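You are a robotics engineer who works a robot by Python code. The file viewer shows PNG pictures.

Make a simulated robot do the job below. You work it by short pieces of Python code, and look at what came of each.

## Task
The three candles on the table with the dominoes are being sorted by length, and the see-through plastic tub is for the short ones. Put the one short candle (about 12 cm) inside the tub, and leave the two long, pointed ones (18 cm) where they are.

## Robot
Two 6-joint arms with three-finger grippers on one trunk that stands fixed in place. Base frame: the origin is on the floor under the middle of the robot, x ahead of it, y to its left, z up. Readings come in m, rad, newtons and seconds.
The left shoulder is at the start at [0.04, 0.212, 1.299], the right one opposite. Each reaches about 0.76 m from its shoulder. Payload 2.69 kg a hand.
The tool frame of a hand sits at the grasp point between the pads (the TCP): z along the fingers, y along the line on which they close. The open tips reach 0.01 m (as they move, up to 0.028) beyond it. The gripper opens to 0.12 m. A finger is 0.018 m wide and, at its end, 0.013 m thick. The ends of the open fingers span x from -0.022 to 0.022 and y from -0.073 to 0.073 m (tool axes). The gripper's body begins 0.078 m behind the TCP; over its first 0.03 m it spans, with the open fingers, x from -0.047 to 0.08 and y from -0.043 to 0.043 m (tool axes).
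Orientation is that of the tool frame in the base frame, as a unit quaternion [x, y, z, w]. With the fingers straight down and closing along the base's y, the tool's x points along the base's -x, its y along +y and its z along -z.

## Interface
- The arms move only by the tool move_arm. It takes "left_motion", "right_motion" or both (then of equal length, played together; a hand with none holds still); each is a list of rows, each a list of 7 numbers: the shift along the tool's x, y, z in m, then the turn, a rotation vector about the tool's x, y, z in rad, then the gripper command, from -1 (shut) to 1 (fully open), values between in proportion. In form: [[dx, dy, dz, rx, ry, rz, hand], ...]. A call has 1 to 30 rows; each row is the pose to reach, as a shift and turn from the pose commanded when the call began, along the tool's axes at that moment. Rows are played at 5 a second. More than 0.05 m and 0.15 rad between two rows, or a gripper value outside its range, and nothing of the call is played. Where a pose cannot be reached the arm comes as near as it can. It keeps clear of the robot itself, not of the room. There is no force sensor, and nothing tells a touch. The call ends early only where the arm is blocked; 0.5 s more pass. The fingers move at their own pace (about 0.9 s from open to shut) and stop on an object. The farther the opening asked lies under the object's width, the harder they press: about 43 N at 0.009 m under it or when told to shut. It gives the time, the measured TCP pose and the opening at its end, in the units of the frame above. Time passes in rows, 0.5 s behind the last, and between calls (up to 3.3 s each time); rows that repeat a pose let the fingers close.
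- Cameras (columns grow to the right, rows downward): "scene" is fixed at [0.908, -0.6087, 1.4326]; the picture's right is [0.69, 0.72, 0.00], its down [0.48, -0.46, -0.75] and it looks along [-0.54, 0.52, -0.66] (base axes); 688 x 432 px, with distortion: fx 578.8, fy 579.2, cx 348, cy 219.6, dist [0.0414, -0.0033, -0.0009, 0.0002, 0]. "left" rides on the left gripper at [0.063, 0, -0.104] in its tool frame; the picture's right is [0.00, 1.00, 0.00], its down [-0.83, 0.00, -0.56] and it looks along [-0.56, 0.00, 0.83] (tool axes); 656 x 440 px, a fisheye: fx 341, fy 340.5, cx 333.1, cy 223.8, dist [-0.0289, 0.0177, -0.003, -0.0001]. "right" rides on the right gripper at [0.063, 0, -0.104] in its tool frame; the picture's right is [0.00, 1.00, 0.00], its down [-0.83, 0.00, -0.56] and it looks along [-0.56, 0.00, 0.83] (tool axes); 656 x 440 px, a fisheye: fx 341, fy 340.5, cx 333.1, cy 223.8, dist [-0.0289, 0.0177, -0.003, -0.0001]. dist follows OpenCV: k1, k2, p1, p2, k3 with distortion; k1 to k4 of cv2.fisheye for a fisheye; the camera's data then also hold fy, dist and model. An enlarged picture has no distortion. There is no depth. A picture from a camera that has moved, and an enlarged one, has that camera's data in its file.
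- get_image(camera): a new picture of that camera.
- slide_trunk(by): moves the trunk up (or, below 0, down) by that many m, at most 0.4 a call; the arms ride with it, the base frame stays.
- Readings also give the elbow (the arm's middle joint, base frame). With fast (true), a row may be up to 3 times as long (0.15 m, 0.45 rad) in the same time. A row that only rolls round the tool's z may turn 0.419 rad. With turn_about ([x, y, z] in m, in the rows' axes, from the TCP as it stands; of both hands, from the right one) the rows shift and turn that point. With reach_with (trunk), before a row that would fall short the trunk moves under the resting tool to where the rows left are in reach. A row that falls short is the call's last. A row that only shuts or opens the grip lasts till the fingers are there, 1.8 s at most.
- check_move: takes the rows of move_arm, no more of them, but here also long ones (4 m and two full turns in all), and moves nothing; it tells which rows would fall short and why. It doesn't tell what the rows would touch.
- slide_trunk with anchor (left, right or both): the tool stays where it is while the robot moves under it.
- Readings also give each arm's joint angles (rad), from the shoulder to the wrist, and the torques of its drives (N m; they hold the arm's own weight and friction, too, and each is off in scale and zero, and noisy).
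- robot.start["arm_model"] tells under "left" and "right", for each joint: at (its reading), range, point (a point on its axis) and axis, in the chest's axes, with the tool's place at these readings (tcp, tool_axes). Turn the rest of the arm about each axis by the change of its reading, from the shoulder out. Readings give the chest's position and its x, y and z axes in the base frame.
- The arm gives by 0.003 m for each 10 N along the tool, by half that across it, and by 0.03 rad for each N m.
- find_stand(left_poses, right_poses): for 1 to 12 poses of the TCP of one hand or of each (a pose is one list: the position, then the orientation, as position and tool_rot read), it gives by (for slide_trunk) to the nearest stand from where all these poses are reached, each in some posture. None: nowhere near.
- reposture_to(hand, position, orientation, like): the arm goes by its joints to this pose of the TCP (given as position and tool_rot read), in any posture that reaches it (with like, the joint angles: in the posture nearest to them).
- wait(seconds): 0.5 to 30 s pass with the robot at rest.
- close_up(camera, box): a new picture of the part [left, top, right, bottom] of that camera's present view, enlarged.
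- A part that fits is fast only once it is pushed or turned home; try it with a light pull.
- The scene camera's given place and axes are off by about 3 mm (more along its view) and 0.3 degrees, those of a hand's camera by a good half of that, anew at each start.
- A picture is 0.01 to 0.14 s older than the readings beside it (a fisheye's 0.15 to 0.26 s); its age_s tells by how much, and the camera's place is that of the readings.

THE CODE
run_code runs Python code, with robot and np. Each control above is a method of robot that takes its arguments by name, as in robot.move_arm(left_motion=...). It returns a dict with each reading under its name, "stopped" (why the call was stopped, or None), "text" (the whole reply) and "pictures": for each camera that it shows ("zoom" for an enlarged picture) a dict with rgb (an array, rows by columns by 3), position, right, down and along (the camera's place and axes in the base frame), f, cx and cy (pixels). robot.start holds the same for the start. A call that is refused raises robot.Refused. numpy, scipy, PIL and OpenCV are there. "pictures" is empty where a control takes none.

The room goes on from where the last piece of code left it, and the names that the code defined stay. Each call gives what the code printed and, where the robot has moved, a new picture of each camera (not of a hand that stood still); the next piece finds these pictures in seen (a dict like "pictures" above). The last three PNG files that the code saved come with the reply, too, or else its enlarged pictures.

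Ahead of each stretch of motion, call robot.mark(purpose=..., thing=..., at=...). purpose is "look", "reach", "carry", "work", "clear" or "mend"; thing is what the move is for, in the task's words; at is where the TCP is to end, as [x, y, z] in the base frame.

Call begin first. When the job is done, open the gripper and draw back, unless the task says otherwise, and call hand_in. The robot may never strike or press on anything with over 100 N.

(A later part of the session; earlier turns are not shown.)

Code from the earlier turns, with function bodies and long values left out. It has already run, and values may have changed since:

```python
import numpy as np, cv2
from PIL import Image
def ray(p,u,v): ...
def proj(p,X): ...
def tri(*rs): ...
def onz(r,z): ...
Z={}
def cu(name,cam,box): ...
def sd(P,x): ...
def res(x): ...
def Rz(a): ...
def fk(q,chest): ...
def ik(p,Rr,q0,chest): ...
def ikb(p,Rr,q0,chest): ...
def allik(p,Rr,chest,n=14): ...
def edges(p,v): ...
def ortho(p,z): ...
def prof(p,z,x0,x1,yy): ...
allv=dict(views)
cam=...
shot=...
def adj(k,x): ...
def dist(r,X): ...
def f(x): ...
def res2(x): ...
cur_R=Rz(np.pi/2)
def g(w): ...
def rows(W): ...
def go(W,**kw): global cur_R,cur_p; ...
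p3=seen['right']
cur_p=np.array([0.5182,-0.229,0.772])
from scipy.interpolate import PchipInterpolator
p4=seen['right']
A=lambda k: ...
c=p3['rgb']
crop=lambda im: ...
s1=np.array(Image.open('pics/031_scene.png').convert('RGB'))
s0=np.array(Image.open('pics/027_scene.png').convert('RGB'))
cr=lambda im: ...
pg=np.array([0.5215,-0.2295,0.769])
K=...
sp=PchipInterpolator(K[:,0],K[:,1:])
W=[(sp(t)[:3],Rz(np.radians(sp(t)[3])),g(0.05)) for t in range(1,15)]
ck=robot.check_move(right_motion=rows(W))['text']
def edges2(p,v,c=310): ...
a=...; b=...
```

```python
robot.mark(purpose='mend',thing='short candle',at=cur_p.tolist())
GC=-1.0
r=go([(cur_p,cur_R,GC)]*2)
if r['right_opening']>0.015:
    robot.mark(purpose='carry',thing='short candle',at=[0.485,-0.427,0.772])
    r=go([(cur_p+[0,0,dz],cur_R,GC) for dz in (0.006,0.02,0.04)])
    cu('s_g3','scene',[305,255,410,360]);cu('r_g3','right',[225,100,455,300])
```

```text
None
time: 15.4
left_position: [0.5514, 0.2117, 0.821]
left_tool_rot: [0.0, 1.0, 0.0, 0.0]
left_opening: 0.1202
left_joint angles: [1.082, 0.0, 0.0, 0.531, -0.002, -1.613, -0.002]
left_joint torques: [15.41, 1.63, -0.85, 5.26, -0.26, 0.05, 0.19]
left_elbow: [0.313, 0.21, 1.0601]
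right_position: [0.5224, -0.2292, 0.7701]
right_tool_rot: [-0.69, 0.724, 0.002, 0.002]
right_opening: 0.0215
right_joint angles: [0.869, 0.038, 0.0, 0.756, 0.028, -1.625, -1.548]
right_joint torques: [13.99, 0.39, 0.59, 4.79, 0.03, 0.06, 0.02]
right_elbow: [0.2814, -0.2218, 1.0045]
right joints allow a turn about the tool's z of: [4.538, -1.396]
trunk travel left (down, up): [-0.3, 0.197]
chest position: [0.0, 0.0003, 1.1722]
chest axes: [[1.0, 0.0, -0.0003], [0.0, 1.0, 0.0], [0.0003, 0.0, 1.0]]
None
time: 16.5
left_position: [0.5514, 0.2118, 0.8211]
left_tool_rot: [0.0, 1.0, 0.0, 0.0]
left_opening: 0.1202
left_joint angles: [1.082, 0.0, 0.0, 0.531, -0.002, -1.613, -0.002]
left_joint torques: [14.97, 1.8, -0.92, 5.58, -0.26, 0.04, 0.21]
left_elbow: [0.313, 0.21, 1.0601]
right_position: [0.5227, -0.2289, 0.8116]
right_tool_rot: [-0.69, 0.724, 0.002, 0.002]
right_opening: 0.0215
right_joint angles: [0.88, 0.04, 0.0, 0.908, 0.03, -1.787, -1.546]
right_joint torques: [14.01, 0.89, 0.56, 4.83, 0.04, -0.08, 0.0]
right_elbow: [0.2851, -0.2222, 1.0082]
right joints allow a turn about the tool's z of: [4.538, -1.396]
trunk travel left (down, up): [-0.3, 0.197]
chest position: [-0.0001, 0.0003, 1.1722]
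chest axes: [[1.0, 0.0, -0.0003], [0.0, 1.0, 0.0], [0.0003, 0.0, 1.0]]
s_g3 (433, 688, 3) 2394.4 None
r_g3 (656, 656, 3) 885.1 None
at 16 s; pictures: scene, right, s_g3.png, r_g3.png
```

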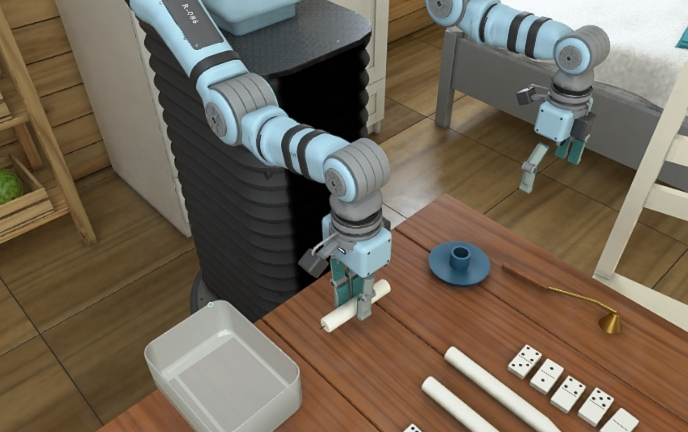

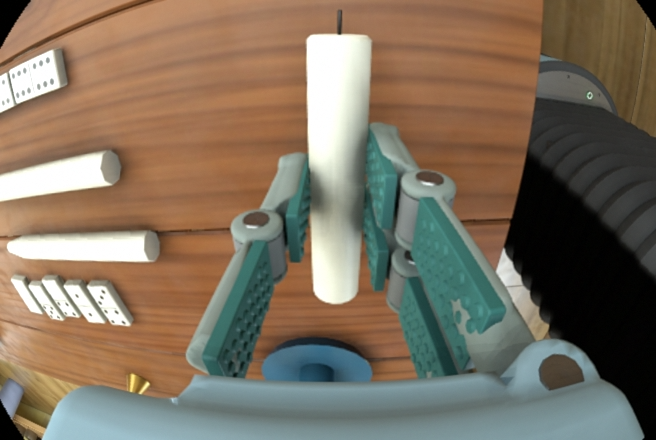

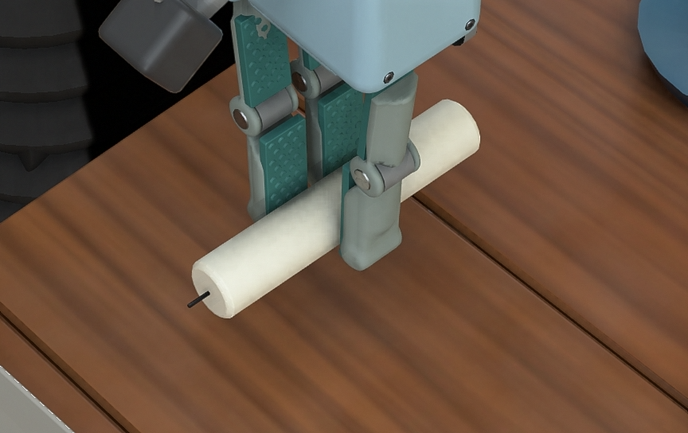

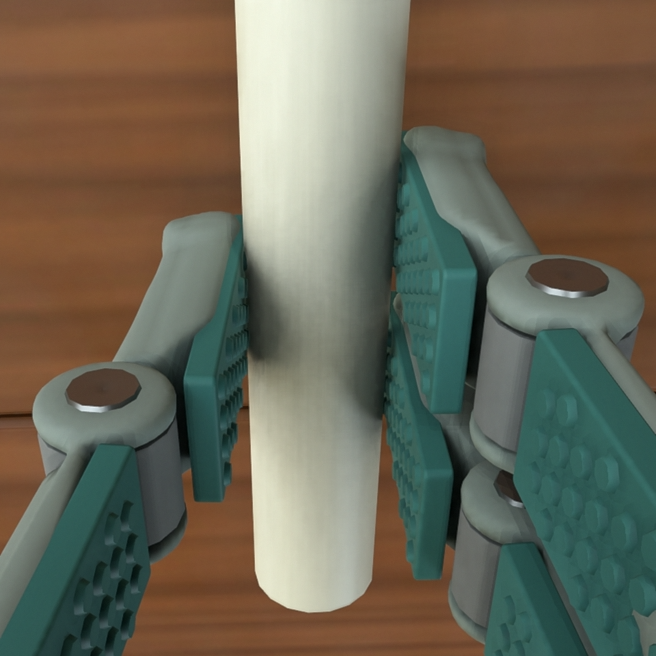

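```python
K=np.array([[0,*cur_p,87.2],[1,0.523,-0.231,0.826,85],[2,0.526,-0.238,0.847,79],[3,0.528,-0.252,0.861,71.5],[5,0.527,-0.296,0.867,56],[8,0.512,-0.362,0.868,32.5],[11,0.492,-0.414,0.866,9.5],[12,0.487,-0.424,0.861,3.5],[13,0.485,-0.4275,0.853,1.4]])
sp=PchipInterpolator(K[:,0],K[:,1:])
W=[(sp(t)[:3],Rz(np.radians(sp(t)[3])),GC) for t in range(1,14)]
ck=robot.check_move(right_motion=rows(W))['text'];print(ck)
if 'every row is in reach' in ck:
    robot.mark(purpose='carry',thing='short candle',at=[0.485,-0.4275,0.773])
    r=go(W)
    cu('s_h','scene',[130,285,320,432])
```

```text
every row is in reach
None
time: 19.5
left_position: [0.5515, 0.2116, 0.8209]
left_tool_rot: [0.0, 1.0, 0.001, 0.0]
left_opening: 0.1202
left_joint angles: [1.082, 0.0, 0.0, 0.531, 0.0, -1.613, -0.002]
left_joint torques: [15.75, 1.47, -0.93, 5.2, -0.28, 0.07, 0.23]
left_elbow: [0.313, 0.21, 1.0601]
right_position: [0.4855, -0.4274, 0.8531]
right_tool_rot: [-0.015, 1.0, 0.0, -0.001]
right_opening: 0.0215
right_joint angles: [0.911, 0.48, 0.0, 0.89, 0.298, -1.848, -0.337]
right_joint torques: [13.01, 4.33, 0.63, 4.42, 0.07, -0.04, 0.06]
right_elbow: [0.2622, -0.349, 1.0351]
right joints allow a turn about the tool's z of: [3.316, -2.618]
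trunk travel left (down, up): [-0.3, 0.197]
chest position: [0.0001, 0.0, 1.1722]
chest axes: [[1.0, 0.0, -0.0005], [0.0, 1.0, 0.0003], [0.0005, -0.0003, 1.0]]
s_h (433, 688, 3) 1715.0 None
at 19 s; pictures: scene, right, s_h.png
```

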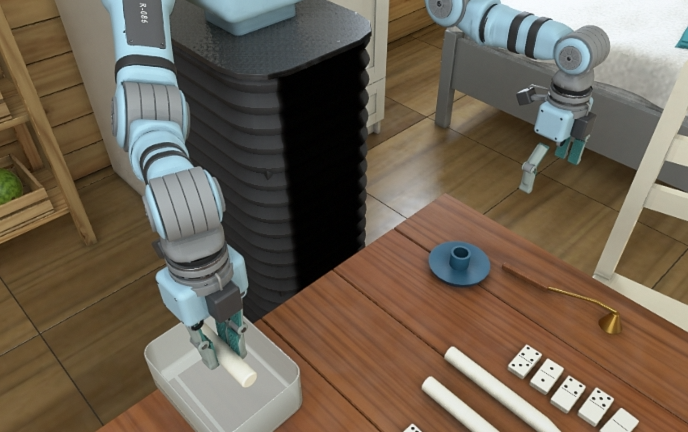

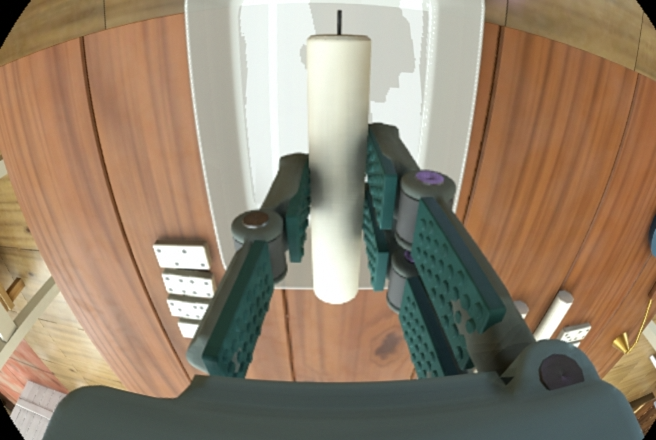

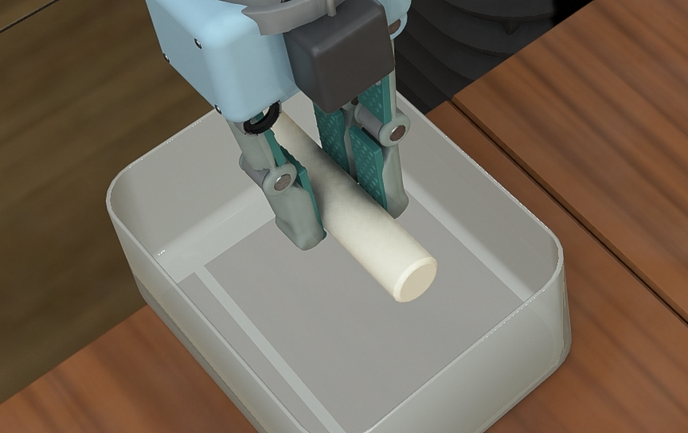

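```python
W=[(np.array([0.485,-0.4275,z]),cur_R,GC) for z in (0.842,0.82,0.798,0.783,0.775,0.7725)]
ck=robot.check_move(right_motion=rows(W))['text'];print(ck)
if 'every row is in reach' in ck:
    r=go(W)
    cu('s_i','scene',[130,285,320,432])
    allv.update(Z);cam['s_i']='s';shot['s_i']=0;allv['r6']=seen['right'];cam['r6']='r';shot['r6']=0
```

```text
every row is in reach
None
time: 20.9
left_position: [0.5514, 0.2117, 0.821]
left_tool_rot: [0.0, 1.0, 0.001, 0.0]
left_opening: 0.1202
left_joint angles: [1.082, 0.0, 0.0, 0.531, -0.002, -1.613, -0.002]
left_joint torques: [15.81, 1.83, -0.73, 5.08, -0.26, 0.05, 0.19]
left_elbow: [0.313, 0.21, 1.0601]
right_position: [0.485, -0.4299, 0.7743]
right_tool_rot: [-0.01, 1.0, -0.001, -0.001]
right_opening: 0.0215
right_joint angles: [0.916, 0.438, 0.0, 0.557, 0.262, -1.524, -0.391]
right_joint torques: [13.01, 3.99, 0.6, 4.56, 0.09, -0.07, 0.06]
right_elbow: [0.2662, -0.3349, 1.033]
right joints allow a turn about the tool's z of: [3.316, -2.618]
trunk travel left (down, up): [-0.3, 0.197]
chest position: [0.0, 0.0001, 1.1722]
chest axes: [[1.0, 0.0, -0.0003], [0.0, 1.0, 0.0001], [0.0003, -0.0001, 1.0]]
s_i (433, 688, 3) 1715.0 None
at 21 s; pictures: scene, right, s_i.png
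```

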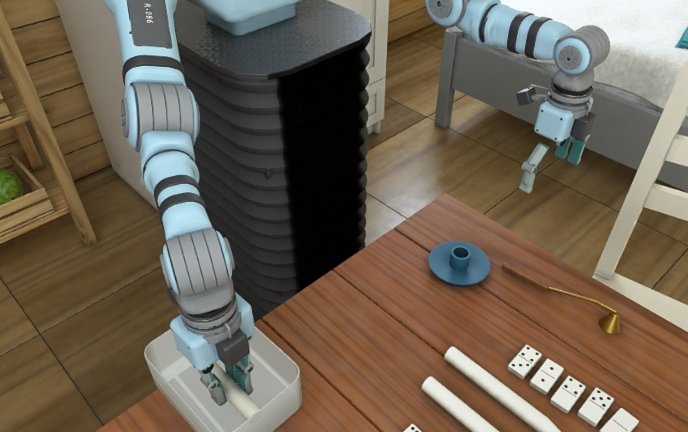

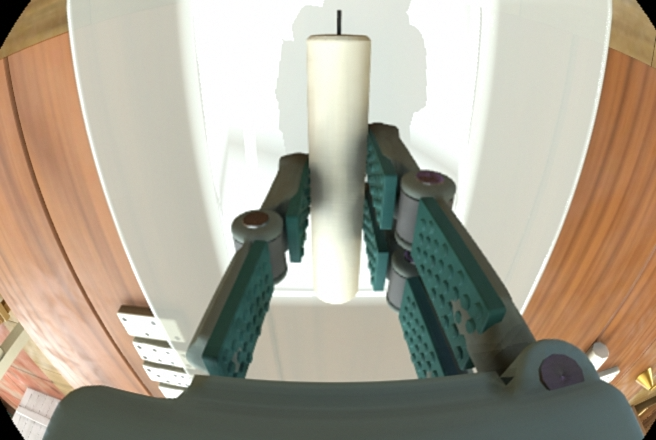

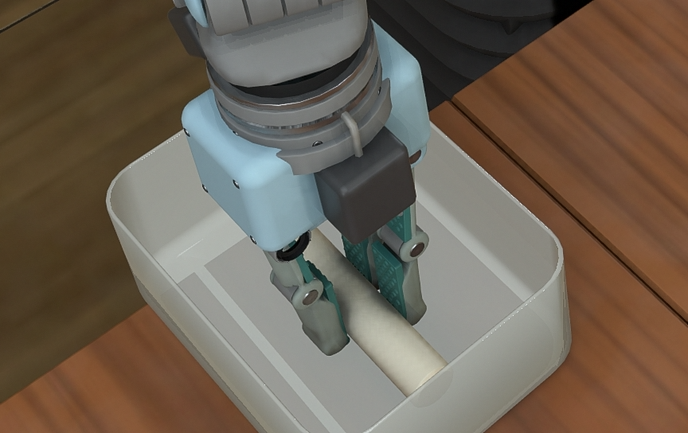

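```python
W=[(np.array([0.485,-0.4275,z]),cur_R,h) for z,h in ((0.785,g(0.046)),(0.812,g(0.046)),(0.845,g(0.046)),(0.872,1),(0.888,1),(0.895,1))]
ck=robot.check_move(right_motion=rows(W))['text'];print(ck)
if 'every row is in reach' in ck:
    robot.mark(purpose='clear',thing='short candle',at=[0.485,-0.4275,0.895])
    r=go([(cur_p,cur_R,g(0.046))])
    if r['right_opening']>0.035:
        r=go(W)
        cu('s_j','scene',[130,285,320,432])
```

```text
every row is in reach
None
time: 21.7
left_position: [0.5514, 0.2117, 0.8211]
left_tool_rot: [0.0, 1.0, 0.001, 0.0]
left_opening: 0.1202
left_joint angles: [1.082, 0.0, 0.0, 0.531, -0.002, -1.613, -0.002]
left_joint torques: [15.28, 1.85, -0.8, 5.35, -0.25, 0.04, 0.22]
left_elbow: [0.313, 0.21, 1.0601]
right_position: [0.4851, -0.4273, 0.7739]
right_tool_rot: [-0.012, 1.0, 0.0, -0.001]
right_opening: 0.0465
right_joint angles: [0.909, 0.438, 0.0, 0.569, 0.264, -1.529, -0.387]
right_joint torques: [13.53, 4.66, 0.47, 4.38, 0.07, 0.01, 0.0]
right_elbow: [0.2682, -0.3352, 1.0309]
right joints allow a turn about the tool's z of: [3.316, -2.618]
trunk travel left (down, up): [-0.3, 0.197]
chest position: [-0.0001, 0.0002, 1.1722]
chest axes: [[1.0, 0.0, -0.0003], [0.0, 1.0, 0.0001], [0.0003, -0.0001, 1.0]]
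None
time: 23.3
left_position: [0.5514, 0.2116, 0.821]
left_tool_rot: [0.0, 1.0, 0.001, 0.0]
left_opening: 0.1202
left_joint angles: [1.082, 0.0, 0.0, 0.531, -0.002, -1.613, -0.002]
left_joint torques: [15.01, 2.03, -0.89, 5.48, -0.24, 0.01, 0.21]
left_elbow: [0.313, 0.21, 1.0601]
right_position: [0.4829, -0.4249, 0.8953]
right_tool_rot: [-0.011, 1.0, 0.002, 0.0]
right_opening: 0.1199
right_joint angles: [0.953, 0.496, 0.0, 0.981, 0.307, -1.977, -0.314]
right_joint torques: [13.58, 3.93, 0.52, 4.08, 0.03, 0.06, -0.01]
right_elbow: [0.2641, -0.3532, 1.0479]
right joints allow a turn about the tool's z of: [3.316, -2.618]
trunk travel left (down, up): [-0.3, 0.197]
chest position: [-0.0001, 0.0002, 1.1722]
chest axes: [[1.0, 0.0, -0.0003], [0.0, 1.0, 0.0001], [0.0003, -0.0001, 1.0]]
s_j (433, 688, 3) 1715.0 None
at 23 s; pictures: scene, right, s_j.png
```

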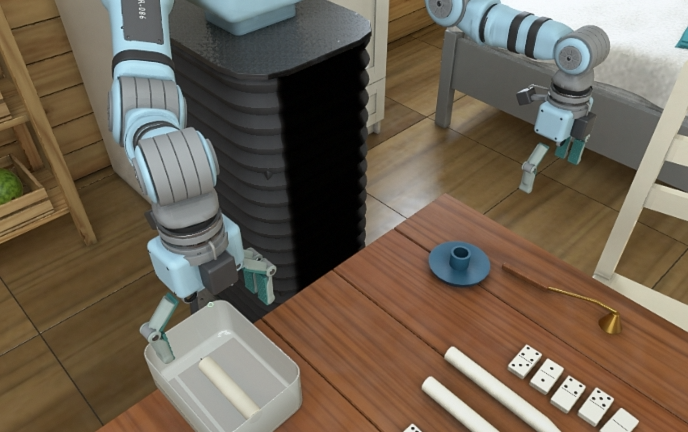

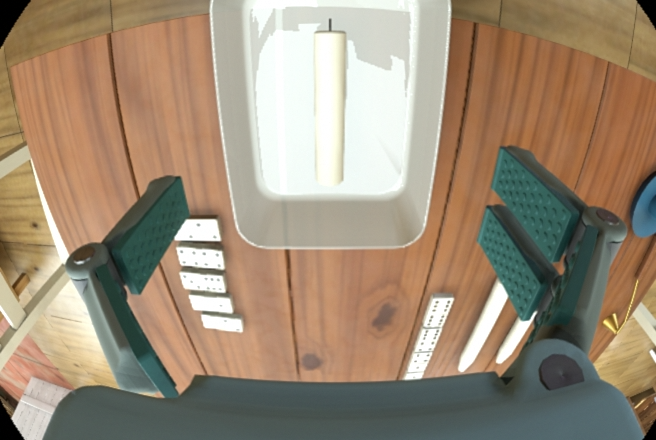

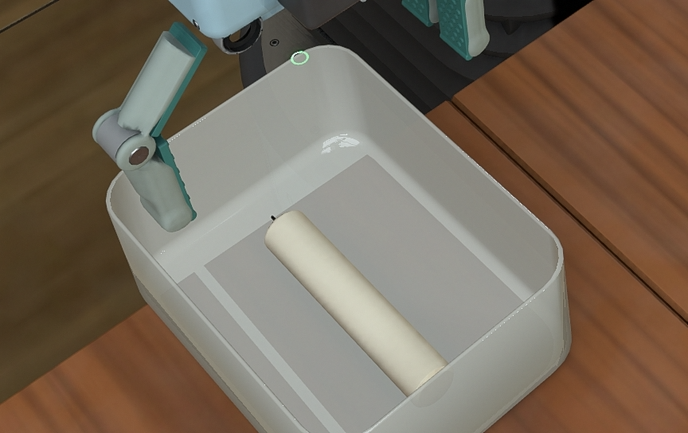

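Request:
hand_in()

```text
Handed in.
```

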